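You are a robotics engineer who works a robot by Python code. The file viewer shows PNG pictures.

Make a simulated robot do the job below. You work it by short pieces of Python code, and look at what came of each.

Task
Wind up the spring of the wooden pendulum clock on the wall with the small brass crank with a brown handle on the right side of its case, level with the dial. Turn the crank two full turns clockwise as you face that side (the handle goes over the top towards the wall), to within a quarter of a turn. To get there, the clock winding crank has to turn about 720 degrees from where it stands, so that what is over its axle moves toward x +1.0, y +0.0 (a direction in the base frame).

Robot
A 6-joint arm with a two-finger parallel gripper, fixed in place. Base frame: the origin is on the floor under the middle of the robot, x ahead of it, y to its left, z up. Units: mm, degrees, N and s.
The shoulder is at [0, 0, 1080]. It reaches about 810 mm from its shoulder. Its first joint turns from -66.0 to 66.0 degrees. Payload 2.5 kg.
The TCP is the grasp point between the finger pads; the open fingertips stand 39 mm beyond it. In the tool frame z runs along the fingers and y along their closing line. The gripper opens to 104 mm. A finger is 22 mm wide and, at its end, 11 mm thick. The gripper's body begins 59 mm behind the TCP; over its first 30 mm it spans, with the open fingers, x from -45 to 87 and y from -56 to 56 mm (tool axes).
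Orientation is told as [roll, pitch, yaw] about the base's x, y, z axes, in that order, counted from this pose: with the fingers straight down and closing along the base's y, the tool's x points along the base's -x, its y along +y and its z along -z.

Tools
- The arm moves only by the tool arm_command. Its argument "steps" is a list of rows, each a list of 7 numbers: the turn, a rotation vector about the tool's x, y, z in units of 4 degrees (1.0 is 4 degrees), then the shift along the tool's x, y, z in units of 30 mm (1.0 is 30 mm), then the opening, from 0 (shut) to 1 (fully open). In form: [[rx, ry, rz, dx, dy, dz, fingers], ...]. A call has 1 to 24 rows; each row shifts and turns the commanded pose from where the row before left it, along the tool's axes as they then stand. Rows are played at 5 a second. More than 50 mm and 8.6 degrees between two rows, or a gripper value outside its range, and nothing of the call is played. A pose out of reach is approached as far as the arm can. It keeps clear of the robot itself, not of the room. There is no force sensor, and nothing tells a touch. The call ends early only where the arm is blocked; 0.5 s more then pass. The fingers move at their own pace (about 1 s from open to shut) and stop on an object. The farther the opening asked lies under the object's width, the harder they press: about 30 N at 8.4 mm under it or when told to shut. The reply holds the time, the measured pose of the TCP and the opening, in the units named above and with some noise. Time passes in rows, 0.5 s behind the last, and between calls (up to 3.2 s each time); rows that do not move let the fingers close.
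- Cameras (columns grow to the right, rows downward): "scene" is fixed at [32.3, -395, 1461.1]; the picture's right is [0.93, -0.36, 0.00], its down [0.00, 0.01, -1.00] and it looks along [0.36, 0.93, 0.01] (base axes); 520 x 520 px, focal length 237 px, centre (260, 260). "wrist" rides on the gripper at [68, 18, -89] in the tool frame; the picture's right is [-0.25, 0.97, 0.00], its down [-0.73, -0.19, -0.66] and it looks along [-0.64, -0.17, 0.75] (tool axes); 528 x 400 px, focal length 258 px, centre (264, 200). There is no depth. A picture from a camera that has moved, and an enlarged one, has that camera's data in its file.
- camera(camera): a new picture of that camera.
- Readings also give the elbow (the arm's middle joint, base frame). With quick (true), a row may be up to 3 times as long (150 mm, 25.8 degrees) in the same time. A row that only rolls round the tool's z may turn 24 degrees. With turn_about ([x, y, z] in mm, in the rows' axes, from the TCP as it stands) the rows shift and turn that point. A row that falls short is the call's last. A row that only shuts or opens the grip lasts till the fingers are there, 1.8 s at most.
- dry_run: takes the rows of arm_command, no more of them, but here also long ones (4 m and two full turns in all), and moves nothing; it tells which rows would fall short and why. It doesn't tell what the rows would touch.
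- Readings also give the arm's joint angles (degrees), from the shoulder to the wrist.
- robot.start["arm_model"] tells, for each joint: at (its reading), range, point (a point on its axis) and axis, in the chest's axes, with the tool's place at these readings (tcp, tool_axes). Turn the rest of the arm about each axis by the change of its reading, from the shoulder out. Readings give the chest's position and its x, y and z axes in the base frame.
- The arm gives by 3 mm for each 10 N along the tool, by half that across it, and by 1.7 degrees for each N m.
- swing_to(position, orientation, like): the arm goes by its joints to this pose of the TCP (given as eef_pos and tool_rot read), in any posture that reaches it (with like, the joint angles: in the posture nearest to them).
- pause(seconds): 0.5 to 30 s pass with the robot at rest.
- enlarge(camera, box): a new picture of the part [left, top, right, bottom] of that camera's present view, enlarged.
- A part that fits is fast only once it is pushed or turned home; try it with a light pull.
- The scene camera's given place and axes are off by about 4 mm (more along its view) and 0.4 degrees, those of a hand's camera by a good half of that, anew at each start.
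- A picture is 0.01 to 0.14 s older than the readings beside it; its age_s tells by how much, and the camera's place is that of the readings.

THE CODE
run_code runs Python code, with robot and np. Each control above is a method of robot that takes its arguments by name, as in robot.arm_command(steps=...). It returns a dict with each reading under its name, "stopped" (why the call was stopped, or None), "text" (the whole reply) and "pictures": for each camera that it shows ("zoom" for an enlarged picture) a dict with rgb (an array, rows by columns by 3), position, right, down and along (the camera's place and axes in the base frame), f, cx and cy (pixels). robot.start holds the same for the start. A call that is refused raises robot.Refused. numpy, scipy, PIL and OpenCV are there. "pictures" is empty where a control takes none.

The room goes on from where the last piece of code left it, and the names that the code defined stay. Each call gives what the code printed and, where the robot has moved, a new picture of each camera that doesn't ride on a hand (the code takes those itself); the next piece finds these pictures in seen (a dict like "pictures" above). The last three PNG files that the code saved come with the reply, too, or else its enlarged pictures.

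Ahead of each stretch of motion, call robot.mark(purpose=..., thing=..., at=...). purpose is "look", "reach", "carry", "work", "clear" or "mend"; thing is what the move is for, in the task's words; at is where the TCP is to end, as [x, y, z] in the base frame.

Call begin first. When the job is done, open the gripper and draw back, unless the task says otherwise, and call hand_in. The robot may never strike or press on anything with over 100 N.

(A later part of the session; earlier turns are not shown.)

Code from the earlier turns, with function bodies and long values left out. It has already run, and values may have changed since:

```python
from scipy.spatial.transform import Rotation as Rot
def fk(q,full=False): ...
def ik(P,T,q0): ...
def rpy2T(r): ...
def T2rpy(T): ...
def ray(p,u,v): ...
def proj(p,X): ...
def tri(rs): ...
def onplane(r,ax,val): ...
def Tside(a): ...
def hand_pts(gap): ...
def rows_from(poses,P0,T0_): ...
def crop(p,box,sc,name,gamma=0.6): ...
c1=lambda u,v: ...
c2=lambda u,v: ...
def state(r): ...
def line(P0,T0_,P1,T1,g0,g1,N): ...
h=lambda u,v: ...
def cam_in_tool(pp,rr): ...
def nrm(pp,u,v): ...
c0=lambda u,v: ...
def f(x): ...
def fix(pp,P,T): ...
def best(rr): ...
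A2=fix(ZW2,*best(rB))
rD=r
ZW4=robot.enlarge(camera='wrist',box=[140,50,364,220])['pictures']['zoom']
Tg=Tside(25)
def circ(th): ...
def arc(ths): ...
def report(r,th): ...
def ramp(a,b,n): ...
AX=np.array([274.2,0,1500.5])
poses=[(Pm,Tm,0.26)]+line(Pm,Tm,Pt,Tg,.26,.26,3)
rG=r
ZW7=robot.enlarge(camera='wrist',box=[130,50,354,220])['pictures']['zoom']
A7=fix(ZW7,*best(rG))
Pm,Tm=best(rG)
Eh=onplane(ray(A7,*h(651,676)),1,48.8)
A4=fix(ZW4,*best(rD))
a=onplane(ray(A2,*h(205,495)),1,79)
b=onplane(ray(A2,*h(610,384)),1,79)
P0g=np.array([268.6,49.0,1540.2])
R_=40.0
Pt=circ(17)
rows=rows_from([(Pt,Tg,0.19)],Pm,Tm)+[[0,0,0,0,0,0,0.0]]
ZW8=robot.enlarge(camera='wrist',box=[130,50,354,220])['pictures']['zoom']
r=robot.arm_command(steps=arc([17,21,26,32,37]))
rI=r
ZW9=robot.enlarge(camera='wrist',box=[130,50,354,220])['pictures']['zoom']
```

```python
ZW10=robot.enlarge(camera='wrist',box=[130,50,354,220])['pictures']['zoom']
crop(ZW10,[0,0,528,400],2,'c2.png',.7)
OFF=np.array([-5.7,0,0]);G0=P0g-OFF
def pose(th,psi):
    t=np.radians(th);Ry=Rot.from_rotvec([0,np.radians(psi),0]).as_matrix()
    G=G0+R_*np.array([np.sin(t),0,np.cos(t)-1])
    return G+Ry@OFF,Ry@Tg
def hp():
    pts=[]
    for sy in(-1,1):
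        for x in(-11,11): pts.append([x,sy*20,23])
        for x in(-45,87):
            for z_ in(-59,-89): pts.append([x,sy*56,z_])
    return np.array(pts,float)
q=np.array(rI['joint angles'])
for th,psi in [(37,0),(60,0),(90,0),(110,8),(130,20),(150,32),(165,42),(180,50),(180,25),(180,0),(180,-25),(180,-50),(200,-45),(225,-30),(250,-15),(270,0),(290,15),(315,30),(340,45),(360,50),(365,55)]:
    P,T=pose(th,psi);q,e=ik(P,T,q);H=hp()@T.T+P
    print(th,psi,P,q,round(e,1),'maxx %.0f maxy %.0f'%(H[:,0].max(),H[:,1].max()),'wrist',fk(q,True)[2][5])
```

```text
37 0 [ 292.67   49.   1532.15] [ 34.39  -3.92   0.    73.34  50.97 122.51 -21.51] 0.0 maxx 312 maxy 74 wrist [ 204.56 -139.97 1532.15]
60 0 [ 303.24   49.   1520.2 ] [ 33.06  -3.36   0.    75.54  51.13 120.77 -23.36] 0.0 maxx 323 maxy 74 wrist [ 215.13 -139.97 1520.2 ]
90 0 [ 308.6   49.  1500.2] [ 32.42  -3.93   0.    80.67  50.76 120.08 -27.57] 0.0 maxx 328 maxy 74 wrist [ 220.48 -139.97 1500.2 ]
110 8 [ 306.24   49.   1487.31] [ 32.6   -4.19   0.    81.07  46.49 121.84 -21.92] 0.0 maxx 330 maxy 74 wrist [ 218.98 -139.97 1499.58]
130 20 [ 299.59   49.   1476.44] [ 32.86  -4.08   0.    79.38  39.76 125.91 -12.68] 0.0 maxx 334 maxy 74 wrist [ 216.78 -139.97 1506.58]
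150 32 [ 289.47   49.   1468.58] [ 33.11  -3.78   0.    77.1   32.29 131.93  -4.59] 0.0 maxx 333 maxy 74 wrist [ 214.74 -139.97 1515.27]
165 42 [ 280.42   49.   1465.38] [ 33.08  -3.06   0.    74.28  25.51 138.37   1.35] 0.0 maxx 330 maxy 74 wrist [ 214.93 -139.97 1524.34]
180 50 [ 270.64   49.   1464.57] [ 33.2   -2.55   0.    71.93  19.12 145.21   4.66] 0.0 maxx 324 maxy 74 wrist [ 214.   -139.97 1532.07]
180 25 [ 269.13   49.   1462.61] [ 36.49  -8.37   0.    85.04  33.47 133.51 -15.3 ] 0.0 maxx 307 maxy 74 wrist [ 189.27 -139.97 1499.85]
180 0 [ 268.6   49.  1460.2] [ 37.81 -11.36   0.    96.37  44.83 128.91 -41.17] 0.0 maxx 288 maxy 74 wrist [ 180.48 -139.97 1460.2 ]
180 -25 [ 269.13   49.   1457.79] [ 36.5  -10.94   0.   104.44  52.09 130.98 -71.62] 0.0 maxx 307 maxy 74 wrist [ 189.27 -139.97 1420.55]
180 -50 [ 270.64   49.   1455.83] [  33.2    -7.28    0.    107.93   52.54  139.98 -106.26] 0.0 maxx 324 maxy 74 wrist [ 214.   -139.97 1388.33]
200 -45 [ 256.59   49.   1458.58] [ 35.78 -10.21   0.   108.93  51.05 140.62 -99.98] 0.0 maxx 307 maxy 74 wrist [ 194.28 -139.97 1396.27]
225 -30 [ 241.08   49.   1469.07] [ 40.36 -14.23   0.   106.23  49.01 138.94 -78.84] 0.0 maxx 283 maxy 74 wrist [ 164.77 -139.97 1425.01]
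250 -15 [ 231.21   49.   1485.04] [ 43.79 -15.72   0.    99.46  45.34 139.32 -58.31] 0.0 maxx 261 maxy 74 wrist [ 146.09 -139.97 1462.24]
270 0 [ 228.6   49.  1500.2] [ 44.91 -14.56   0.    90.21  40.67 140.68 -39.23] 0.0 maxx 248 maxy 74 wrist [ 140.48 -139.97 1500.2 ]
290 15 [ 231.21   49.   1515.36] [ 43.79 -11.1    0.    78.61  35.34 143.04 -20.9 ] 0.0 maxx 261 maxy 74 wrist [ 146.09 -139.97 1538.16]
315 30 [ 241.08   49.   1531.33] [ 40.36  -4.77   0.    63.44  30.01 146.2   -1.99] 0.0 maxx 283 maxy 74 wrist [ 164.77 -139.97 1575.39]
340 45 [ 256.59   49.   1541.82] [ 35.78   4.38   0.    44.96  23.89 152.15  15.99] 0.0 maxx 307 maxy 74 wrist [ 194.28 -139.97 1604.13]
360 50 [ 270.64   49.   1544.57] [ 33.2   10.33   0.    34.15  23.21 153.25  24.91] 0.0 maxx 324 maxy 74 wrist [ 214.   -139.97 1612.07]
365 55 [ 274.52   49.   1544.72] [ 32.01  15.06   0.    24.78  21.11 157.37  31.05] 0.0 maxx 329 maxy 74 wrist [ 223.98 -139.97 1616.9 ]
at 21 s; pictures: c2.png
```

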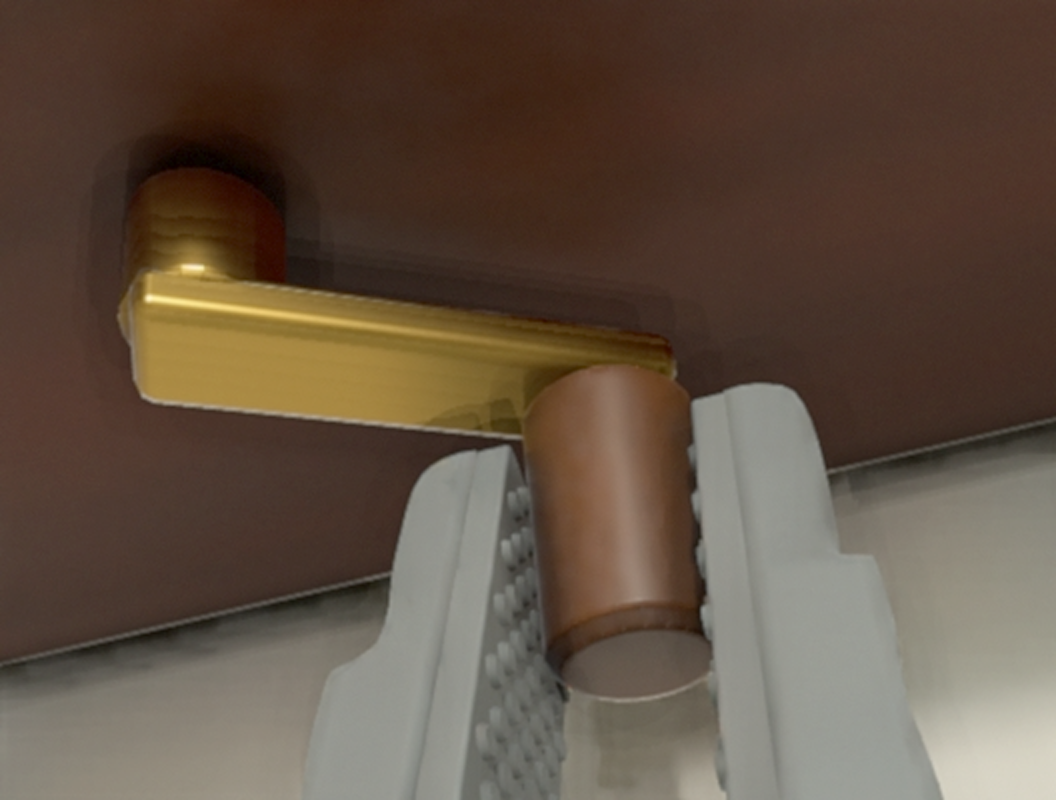

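```python
def arc2(tp,g=0.0):
    ps=[(*pose(*x),g) for x in tp]
    return rows_from(ps[1:],ps[0][0],ps[0][1])
def report2(r,th,psi):
    P,T=best(r);Pc,Tc=pose(th,psi);e=P-Pc;t=np.radians(th)
    print('th',th,'pos',P,'err',e,'tang %.1f rad %.1f'%(e@[np.cos(t),0,-np.sin(t)],e@[np.sin(t),0,np.cos(t)]),'rot err',np.degrees(Rot.from_matrix(T@Tc.T).as_rotvec()),'gap',r['finger_gap'],r['stopped'])
def look(name='c1.png',box=[110,20,400,240]):
    Z=robot.enlarge(camera='wrist',box=box)['pictures']['zoom'];crop(Z,[0,0,528,400],2,name,.7);return Z
tp=[(t,0) for t in ramp(37,105,8)]
robot.mark(purpose='work',thing='clock winding crank',at=pose(105,0)[0].tolist())
r=robot.arm_command(steps=arc2(tp));report2(r,105,0);rJ=r
ZW11=look(box=[130,50,354,220])
```

```text
th 105 pos [ 307.93   50.1  1491.62] err [0.69 1.1  1.77] tang -1.9 rad 0.2 rot err [0.27 0.   0.06] gap 17.8 None
at 23 s; pictures: scene, c1.png
```

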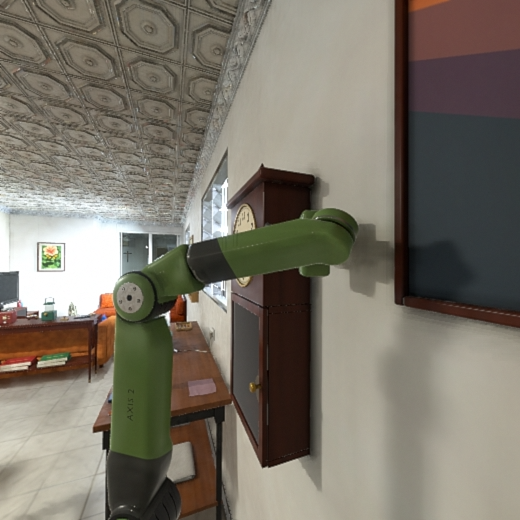

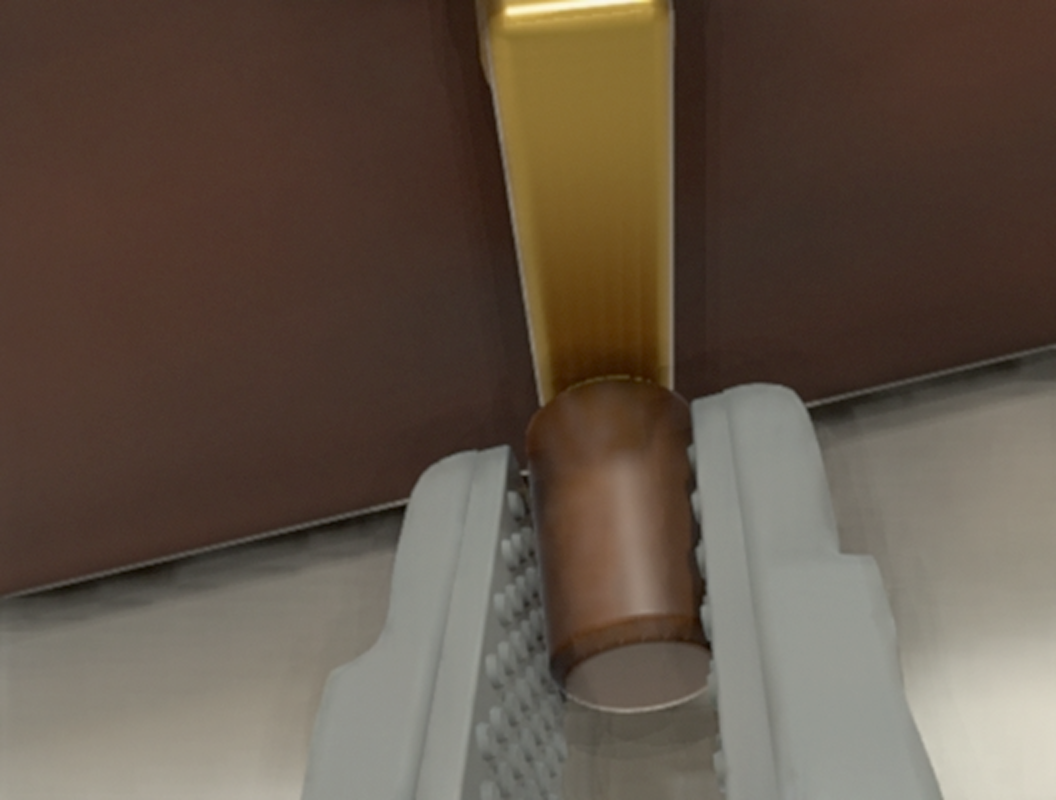

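```python
ths=ramp(105,183,9);tp=[(t,(t-105)/78*46) for t in ths]
rows=arc2(tp,0.135)
for th,psi in tp:
    P,T=pose(th,psi);print(round(th),round(psi),round((hp()@T.T+P)[:,0].max()),end=' | ')
d=robot.dry_run(steps=rows)['text'];print(d)
if 'every row' in d:
    robot.mark(purpose='work',thing='clock winding crank',at=pose(*tp[-1])[0].tolist())
    r=robot.arm_command(steps=rows);report2(r,*tp[-1]);rK=r
    ZW12=look(box=[130,50,354,220]);ZW12b=look('c2.png',box=[60,0,468,309])
```

```text
105 0 327 | 110 3 327 | 120 9 328 | 130 14 329 | 139 20 329 | 149 26 329 | 158 32 327 | 168 37 325 | 178 43 321 | 183 46 320 | every row is in reach
th 183.0 pos [ 268.68   49.79 1464.63] err [0.44 0.79 0.27] tang -0.4 rad -0.3 rot err [-0.09 -0.12 -0.22] gap 18.2 None
at 25 s; pictures: scene, c1.png, c2.png
```

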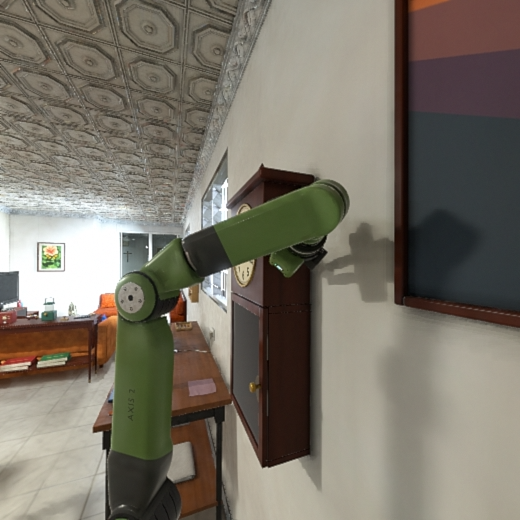

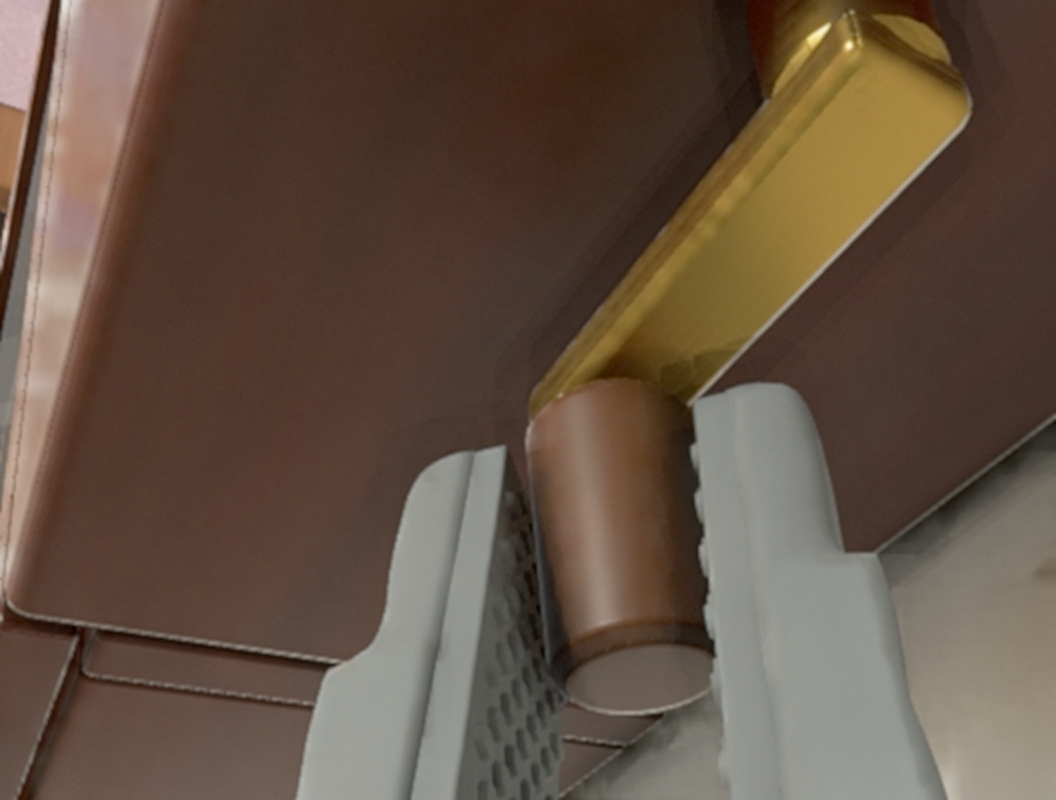

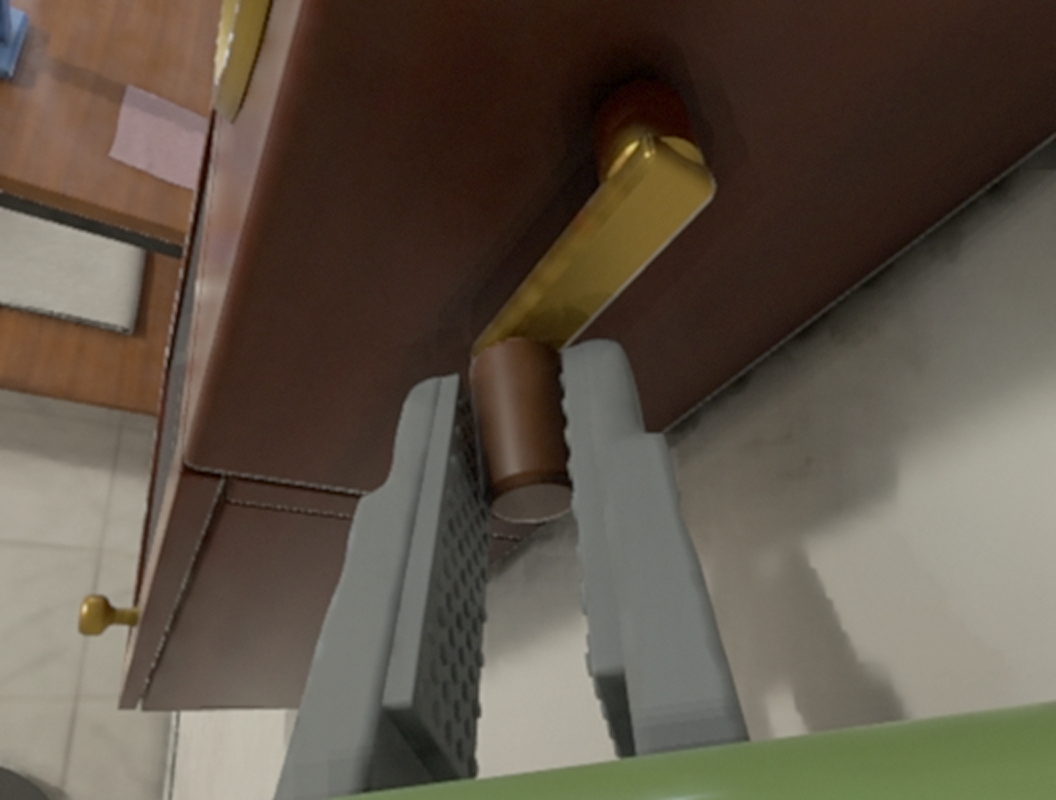

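```python
ps=ramp(46,-40,12);tp=[(183,p_) for p_ in ps]
rows=arc2(tp,0.25)
rows[-1][6]=0.135
print(np.linalg.norm(np.array(rows)[:,:3],axis=1)*4)
d=robot.dry_run(steps=rows)['text'];print(d)
if 'every row' in d:
    robot.mark(purpose='work',thing='clock winding crank',at=pose(*tp[-1])[0].tolist())
    r=robot.arm_command(steps=rows);report2(r,*tp[-1]);rL=r
    ZW13=look(box=[130,50,354,220]);ZW13b=look('c2.png',box=[60,0,468,309])
```

```text
[4.26 7.75 7.75 7.75 7.75 7.75 7.75 7.75 7.75 7.75 7.75 4.26]
every row is in reach
th 183 pos [ 268.54   49.18 1455.95] err [ 0.7   0.18 -0.64] tang -0.7 rad 0.6 rot err [-0.01  0.38  0.15] gap 18.2 None
at 28 s; pictures: scene, c1.png, c2.png
```

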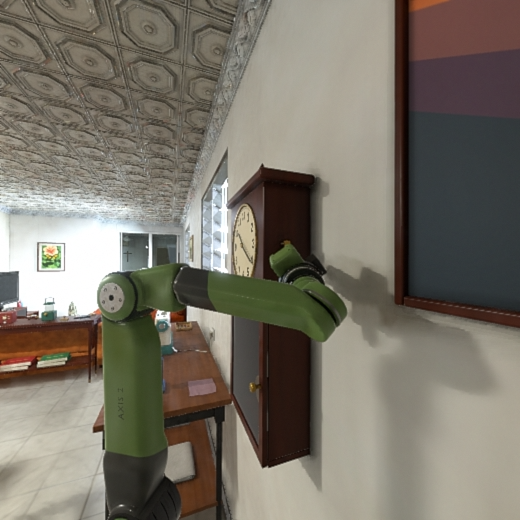

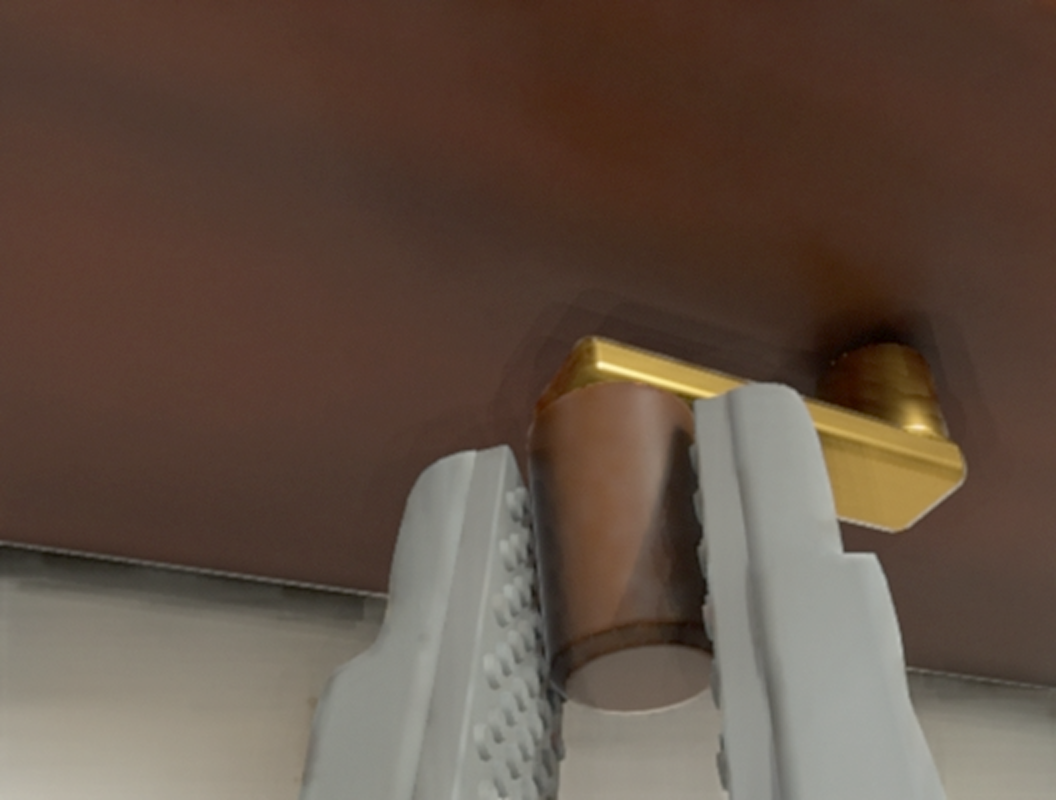

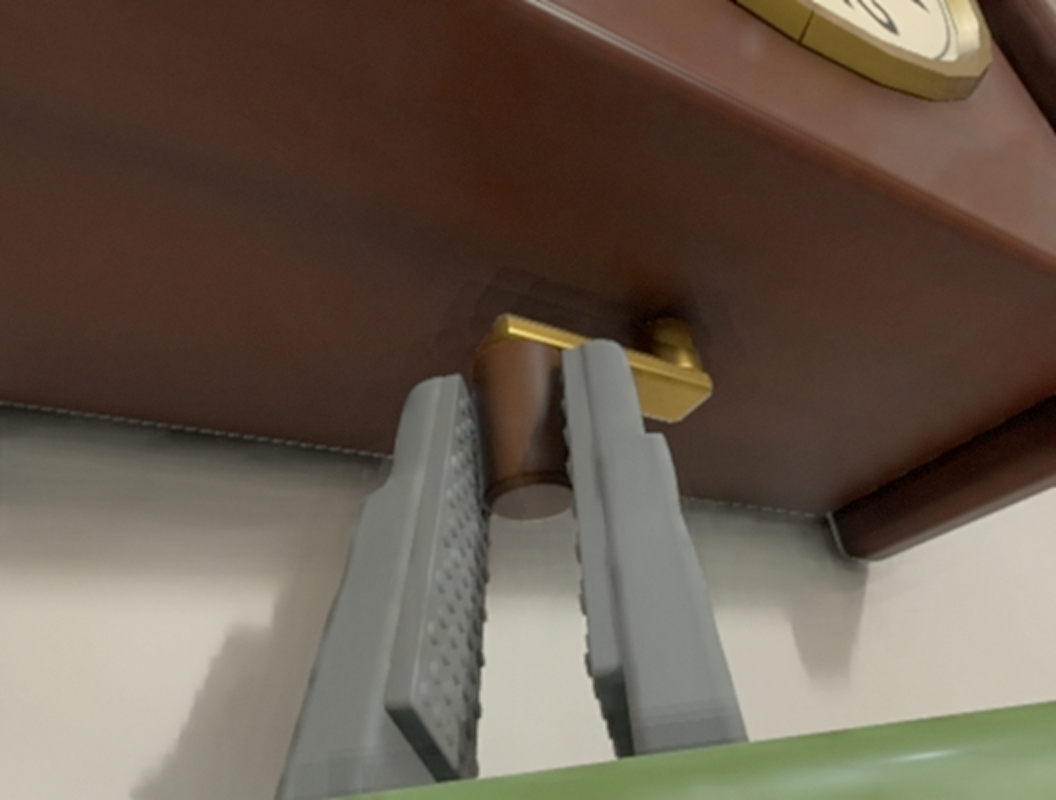

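```python
ths=ramp(183,361,18);tp=[(t,-40+(t-183)/178*85) for t in ths]
rows=arc2(tp,0.135)
d=robot.dry_run(steps=rows)['text'];print(d)
if 'every row' in d:
    robot.mark(purpose='work',thing='clock winding crank',at=pose(*tp[-1])[0].tolist())
    r=robot.arm_command(steps=rows);report2(r,*tp[-1]);rM=r;print(r['text'])
    ZW14=look(box=[130,50,354,220]);ZW14b=look('c2.png',box=[60,0,468,309])
```

```text
every row is in reach
th 361.0 pos [ 268.94   49.88 1545.  ] err [-2.03  0.88  0.77] tang -2.0 rad 0.7 rot err [0.1  0.47 0.24] gap 18.2 None
t: 32.4
eef_pos: [268.3, 50.4, 1544.7]
tool_rot: [66.8, 40.3, -33.3]
finger_gap: 18.2
joint angles: [33.9, 7.8, 0.0, 39.3, 26.1, 149.5, 21.2]
elbow: [61.1, -40.3, 1402.9]
joints allow a turn about the tool's z of: [150.0, -190.0]
chest position: [0.5, -0.5, 1080.5]
chest axes: [[1.0, 0.0, 0.0001], [0.0, 1.0, 0.0], [-0.0001, 0.0, 1.0]]
at 32 s; pictures: scene, c1.png, c2.png
```

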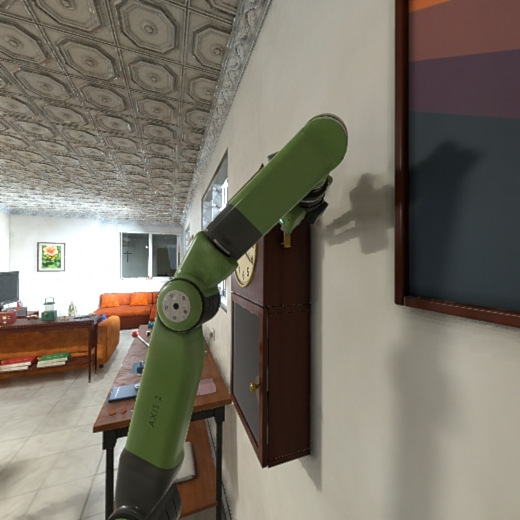

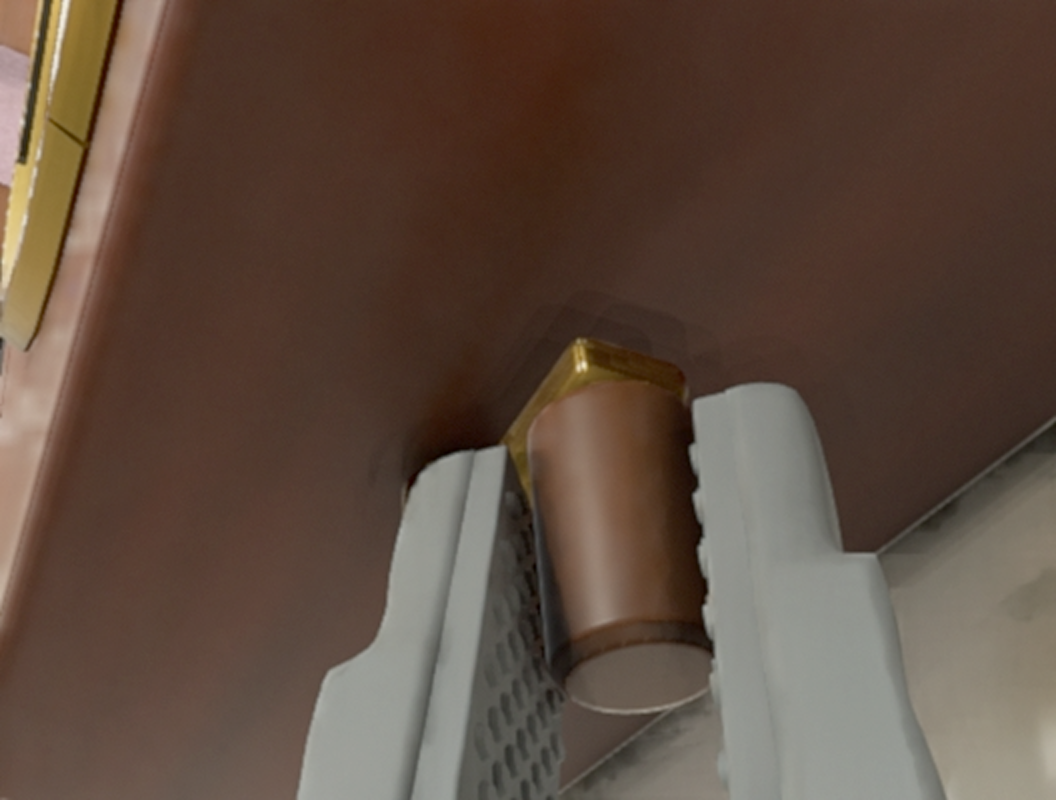

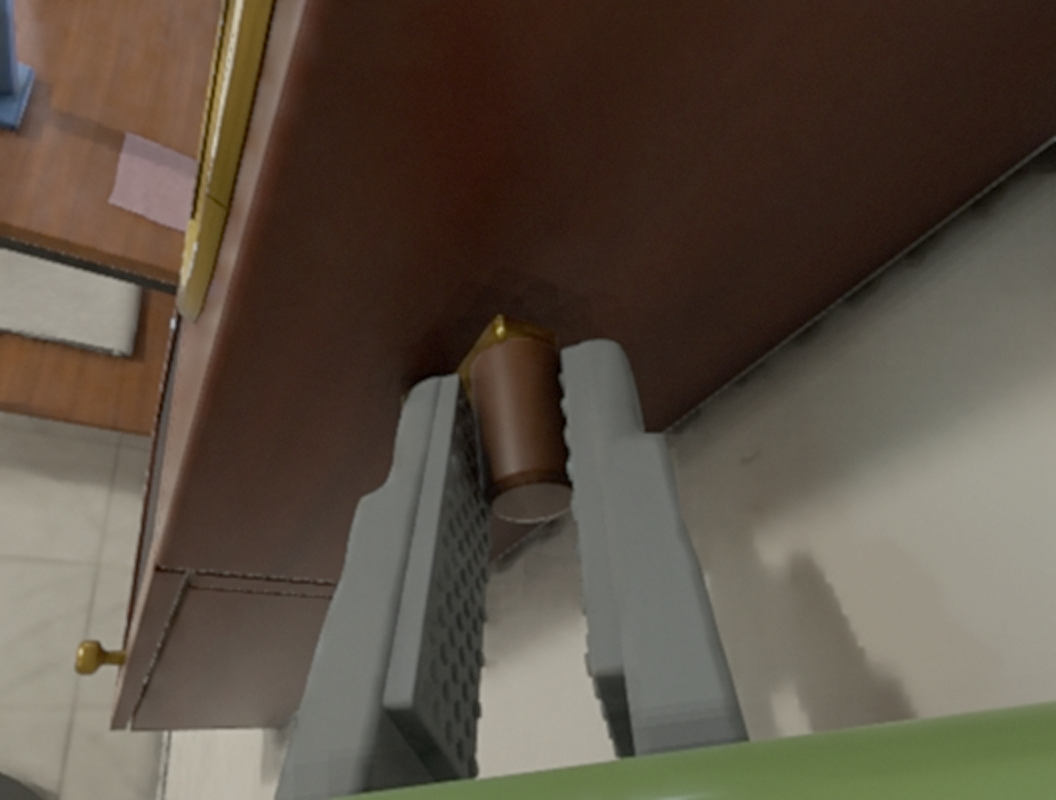

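```python
Pc,Tc=pose(361,45)
Pe=np.array([225,-25,1535.]);Te=Rot.from_rotvec([0,np.radians(15),0]).as_matrix()@Tside(40)
rv=Rot.from_matrix(Te@Tc.T).as_rotvec()
poses=[(Pc,Tc,0.27)]
N=11;q=np.array(rM['joint angles'])
for i in range(1,N+1):
    u=i/N;u=0.4*u+0.6*(3*u*u-2*u**3)
    P=Pc+(Pe-Pc)*np.array([u**1.7,u,u**2]);T=Rot.from_rotvec(rv*u**1.2).as_matrix()@Tc;g=0.27+0.73*u
    poses.append((P,T,g));q,e=ik(P,T,q)
    hd=[T.T@(np.array([273.5,y,1540.4])-P) for y in (48.8,)]
    H=hand_pts(104*g);H[H[:,2]>0,2]-=0.185*104*(1-g);H=H@T.T+P
    print(P,q,round(e,1),'gap %.0f'%(104*g),hd[0],'maxx %.0f maxy %.0f'%(H[:,0].max(),H[:,1].max()))
rows=rows_from(poses,Pc,Tc)
d=robot.dry_run(steps=rows)['text'];print(d)
if 'every row' in d:
    robot.mark(purpose='clear',thing='clock winding crank',at=Pe.tolist())
    r=robot.arm_command(steps=rows);print(r['text'],r['stopped']);rN=r
    W15=robot.camera(camera='wrist')['pictures']['wrist'];crop(W15,[0,0,528,400],2,'c1.png',.7)
```

```text
[ 270.68   45.27 1544.2 ] [ 34.75   7.46   0.    40.18  26.13 149.15  19.54] 0.0 gap 32 [-2.71 -0.77  5.19] maxx 321 maxy 73
[ 269.63   39.75 1544.08] [ 36.23   6.89   0.    41.18  26.11 149.3   17.25] 0.0 gap 38 [-0.79 -0.14 10.48] maxx 318 maxy 69
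[ 267.5    32.82 1543.78] [ 38.27   5.83   0.    43.01  26.22 149.26  14.01] 0.0 gap 45 [ 1.35  1.14 17.31] maxx 313 maxy 63
[ 264.14   24.89 1543.25] [ 40.84   4.32   0.    45.63  26.49 149.13   9.91] 0.0 gap 53 [ 3.53  3.08 25.4 ] maxx 306 maxy 57
[ 259.54   16.36 1542.43] [ 43.87   2.48   0.    48.86  26.89 149.03   5.1 ] 0.0 gap 62 [ 5.6   5.55 34.48] maxx 304 maxy 49
[ 253.87    7.64 1541.34] [ 47.27   0.48   0.    52.46  27.38 149.14  -0.26] 0.0 gap 71 [ 7.44  8.31 44.23] maxx 301 maxy 42
[ 247.45   -0.89 1540.03] [ 50.89  -1.51   0.    56.15  27.85 149.61  -5.95] 0.0 gap 79 [ 9.01 11.07 54.26] maxx 296 maxy 35
[ 240.75   -8.82 1538.59] [ 54.51  -3.36   0.    59.68  28.16 150.5  -11.7 ] 0.0 gap 87 [10.3  13.53 64.09] maxx 290 maxy 27
[ 234.34  -15.75 1537.16] [ 57.89  -4.92   0.    62.81  28.24 151.75 -17.17] 0.0 gap 95 [11.33 15.52 73.09] maxx 284 maxy 21
[ 228.86  -21.27 1535.91] [ 60.7   -6.12   0.    65.31  28.09 153.15 -21.88] 0.0 gap 100 [12.1  16.93 80.56] maxx 278 maxy 16
[ 225.  -25. 1535.] [ 62.66  -6.89   0.    67.    27.83 154.33 -25.27] 0.0 gap 104 [12.62 17.77 85.75] maxx 274 maxy 12
every row is in reach
t: 35.8
eef_pos: [224.9, -24.1, 1535.9]
tool_rot: [80.3, 11.7, -40.9]
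finger_gap: 104.0
joint angles: [62.6, -6.8, 0.0, 66.7, 28.2, 154.1, -24.5]
elbow: [-4.2, 10.0, 1411.2]
joints allow a turn about the tool's z of: [190.0, -140.0]
chest position: [0.6, -0.5, 1080.5]
chest axes: [[1.0, 0.0, 0.0], [0.0, 1.0, 0.0], [0.0, 0.0, 1.0]] None
at 36 s; pictures: scene, c1.png
```

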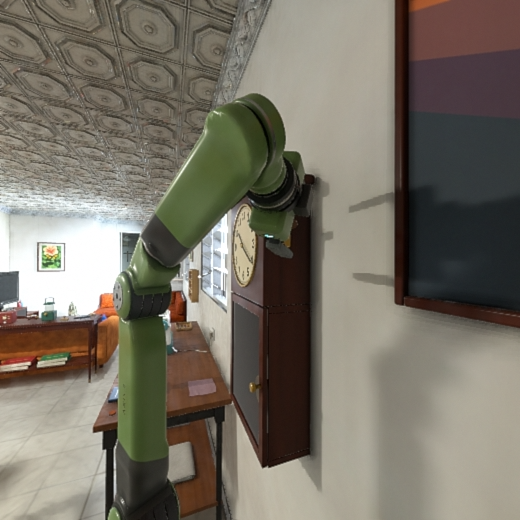

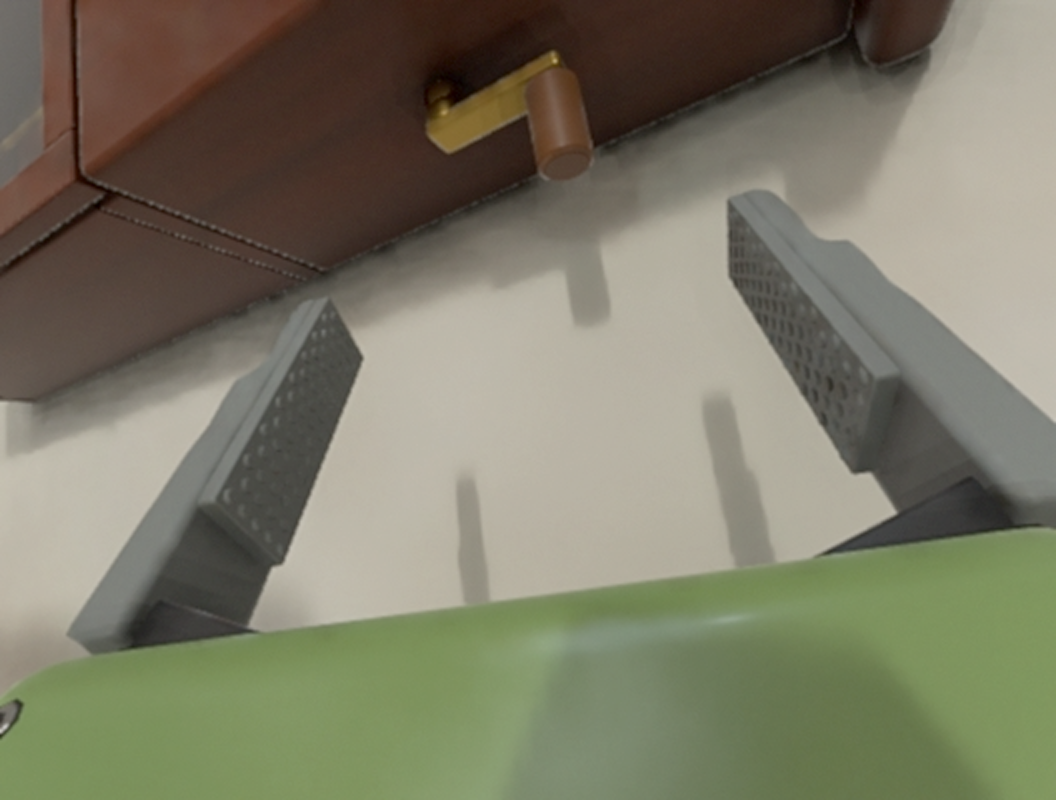

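```python
B15=fix(W15,*best(rN))
a=onplane(ray(B15,*h(450,153)),1,79);b=onplane(ray(B15,*h(527,114)),1,79);print('arm angle',np.degrees(np.arctan2(b[0]-a[0],b[2]-a[2])))
Eh=onplane(ray(B15,*h(567,165)),1,48.8);print(Eh,np.degrees(np.arctan2(Eh[0]-AX[0],Eh[2]-AX[2])))
robot.pause(seconds=2)
W16=robot.camera(camera='wrist')['pictures']['wrist'];crop(W16,[0,0,528,400],2,'c1.png',.7)
print(np.abs(W16['rgb'][20:95,205:305].astype(int)-W15['rgb'][20:95,205:305]).mean())
```

```text
arm angle 0.48156332957613807
[ 272.2    48.8  1540.93] -2.8273232155145043
3.9390222222222224
at 38 s; pictures: scene, c1.png
```

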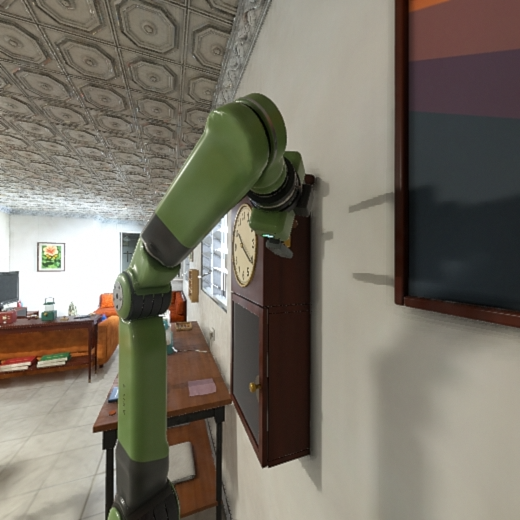

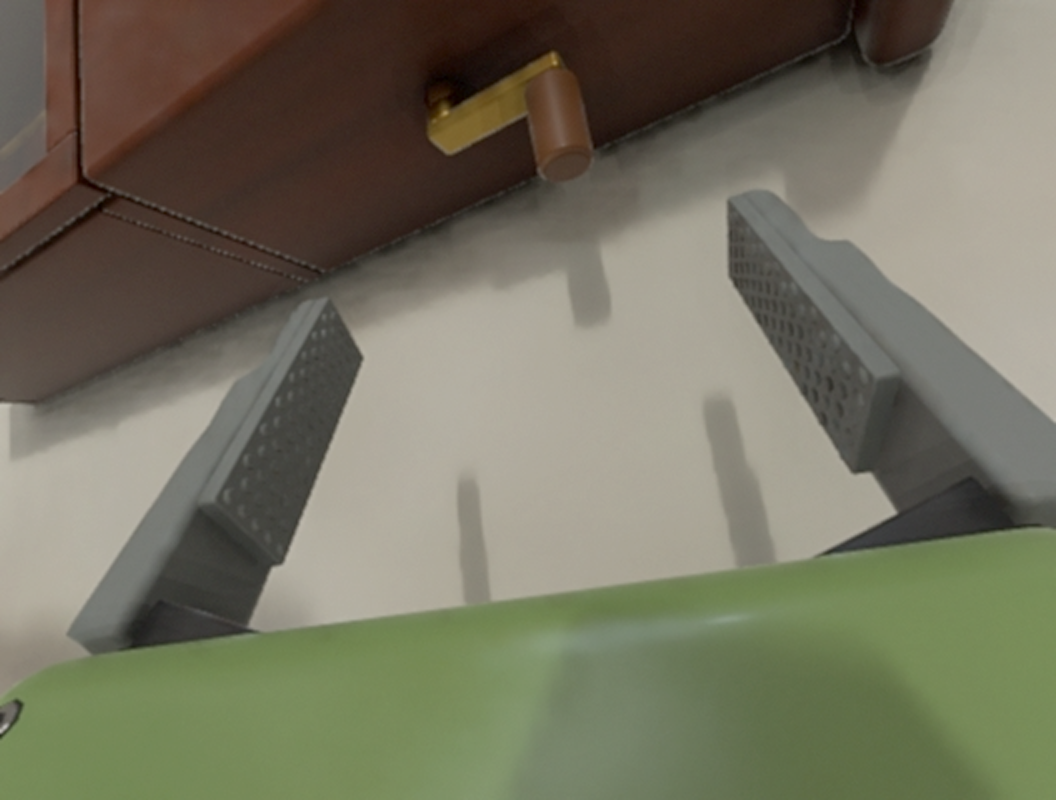

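Request:
hand_in()

```text
Handed in.
```

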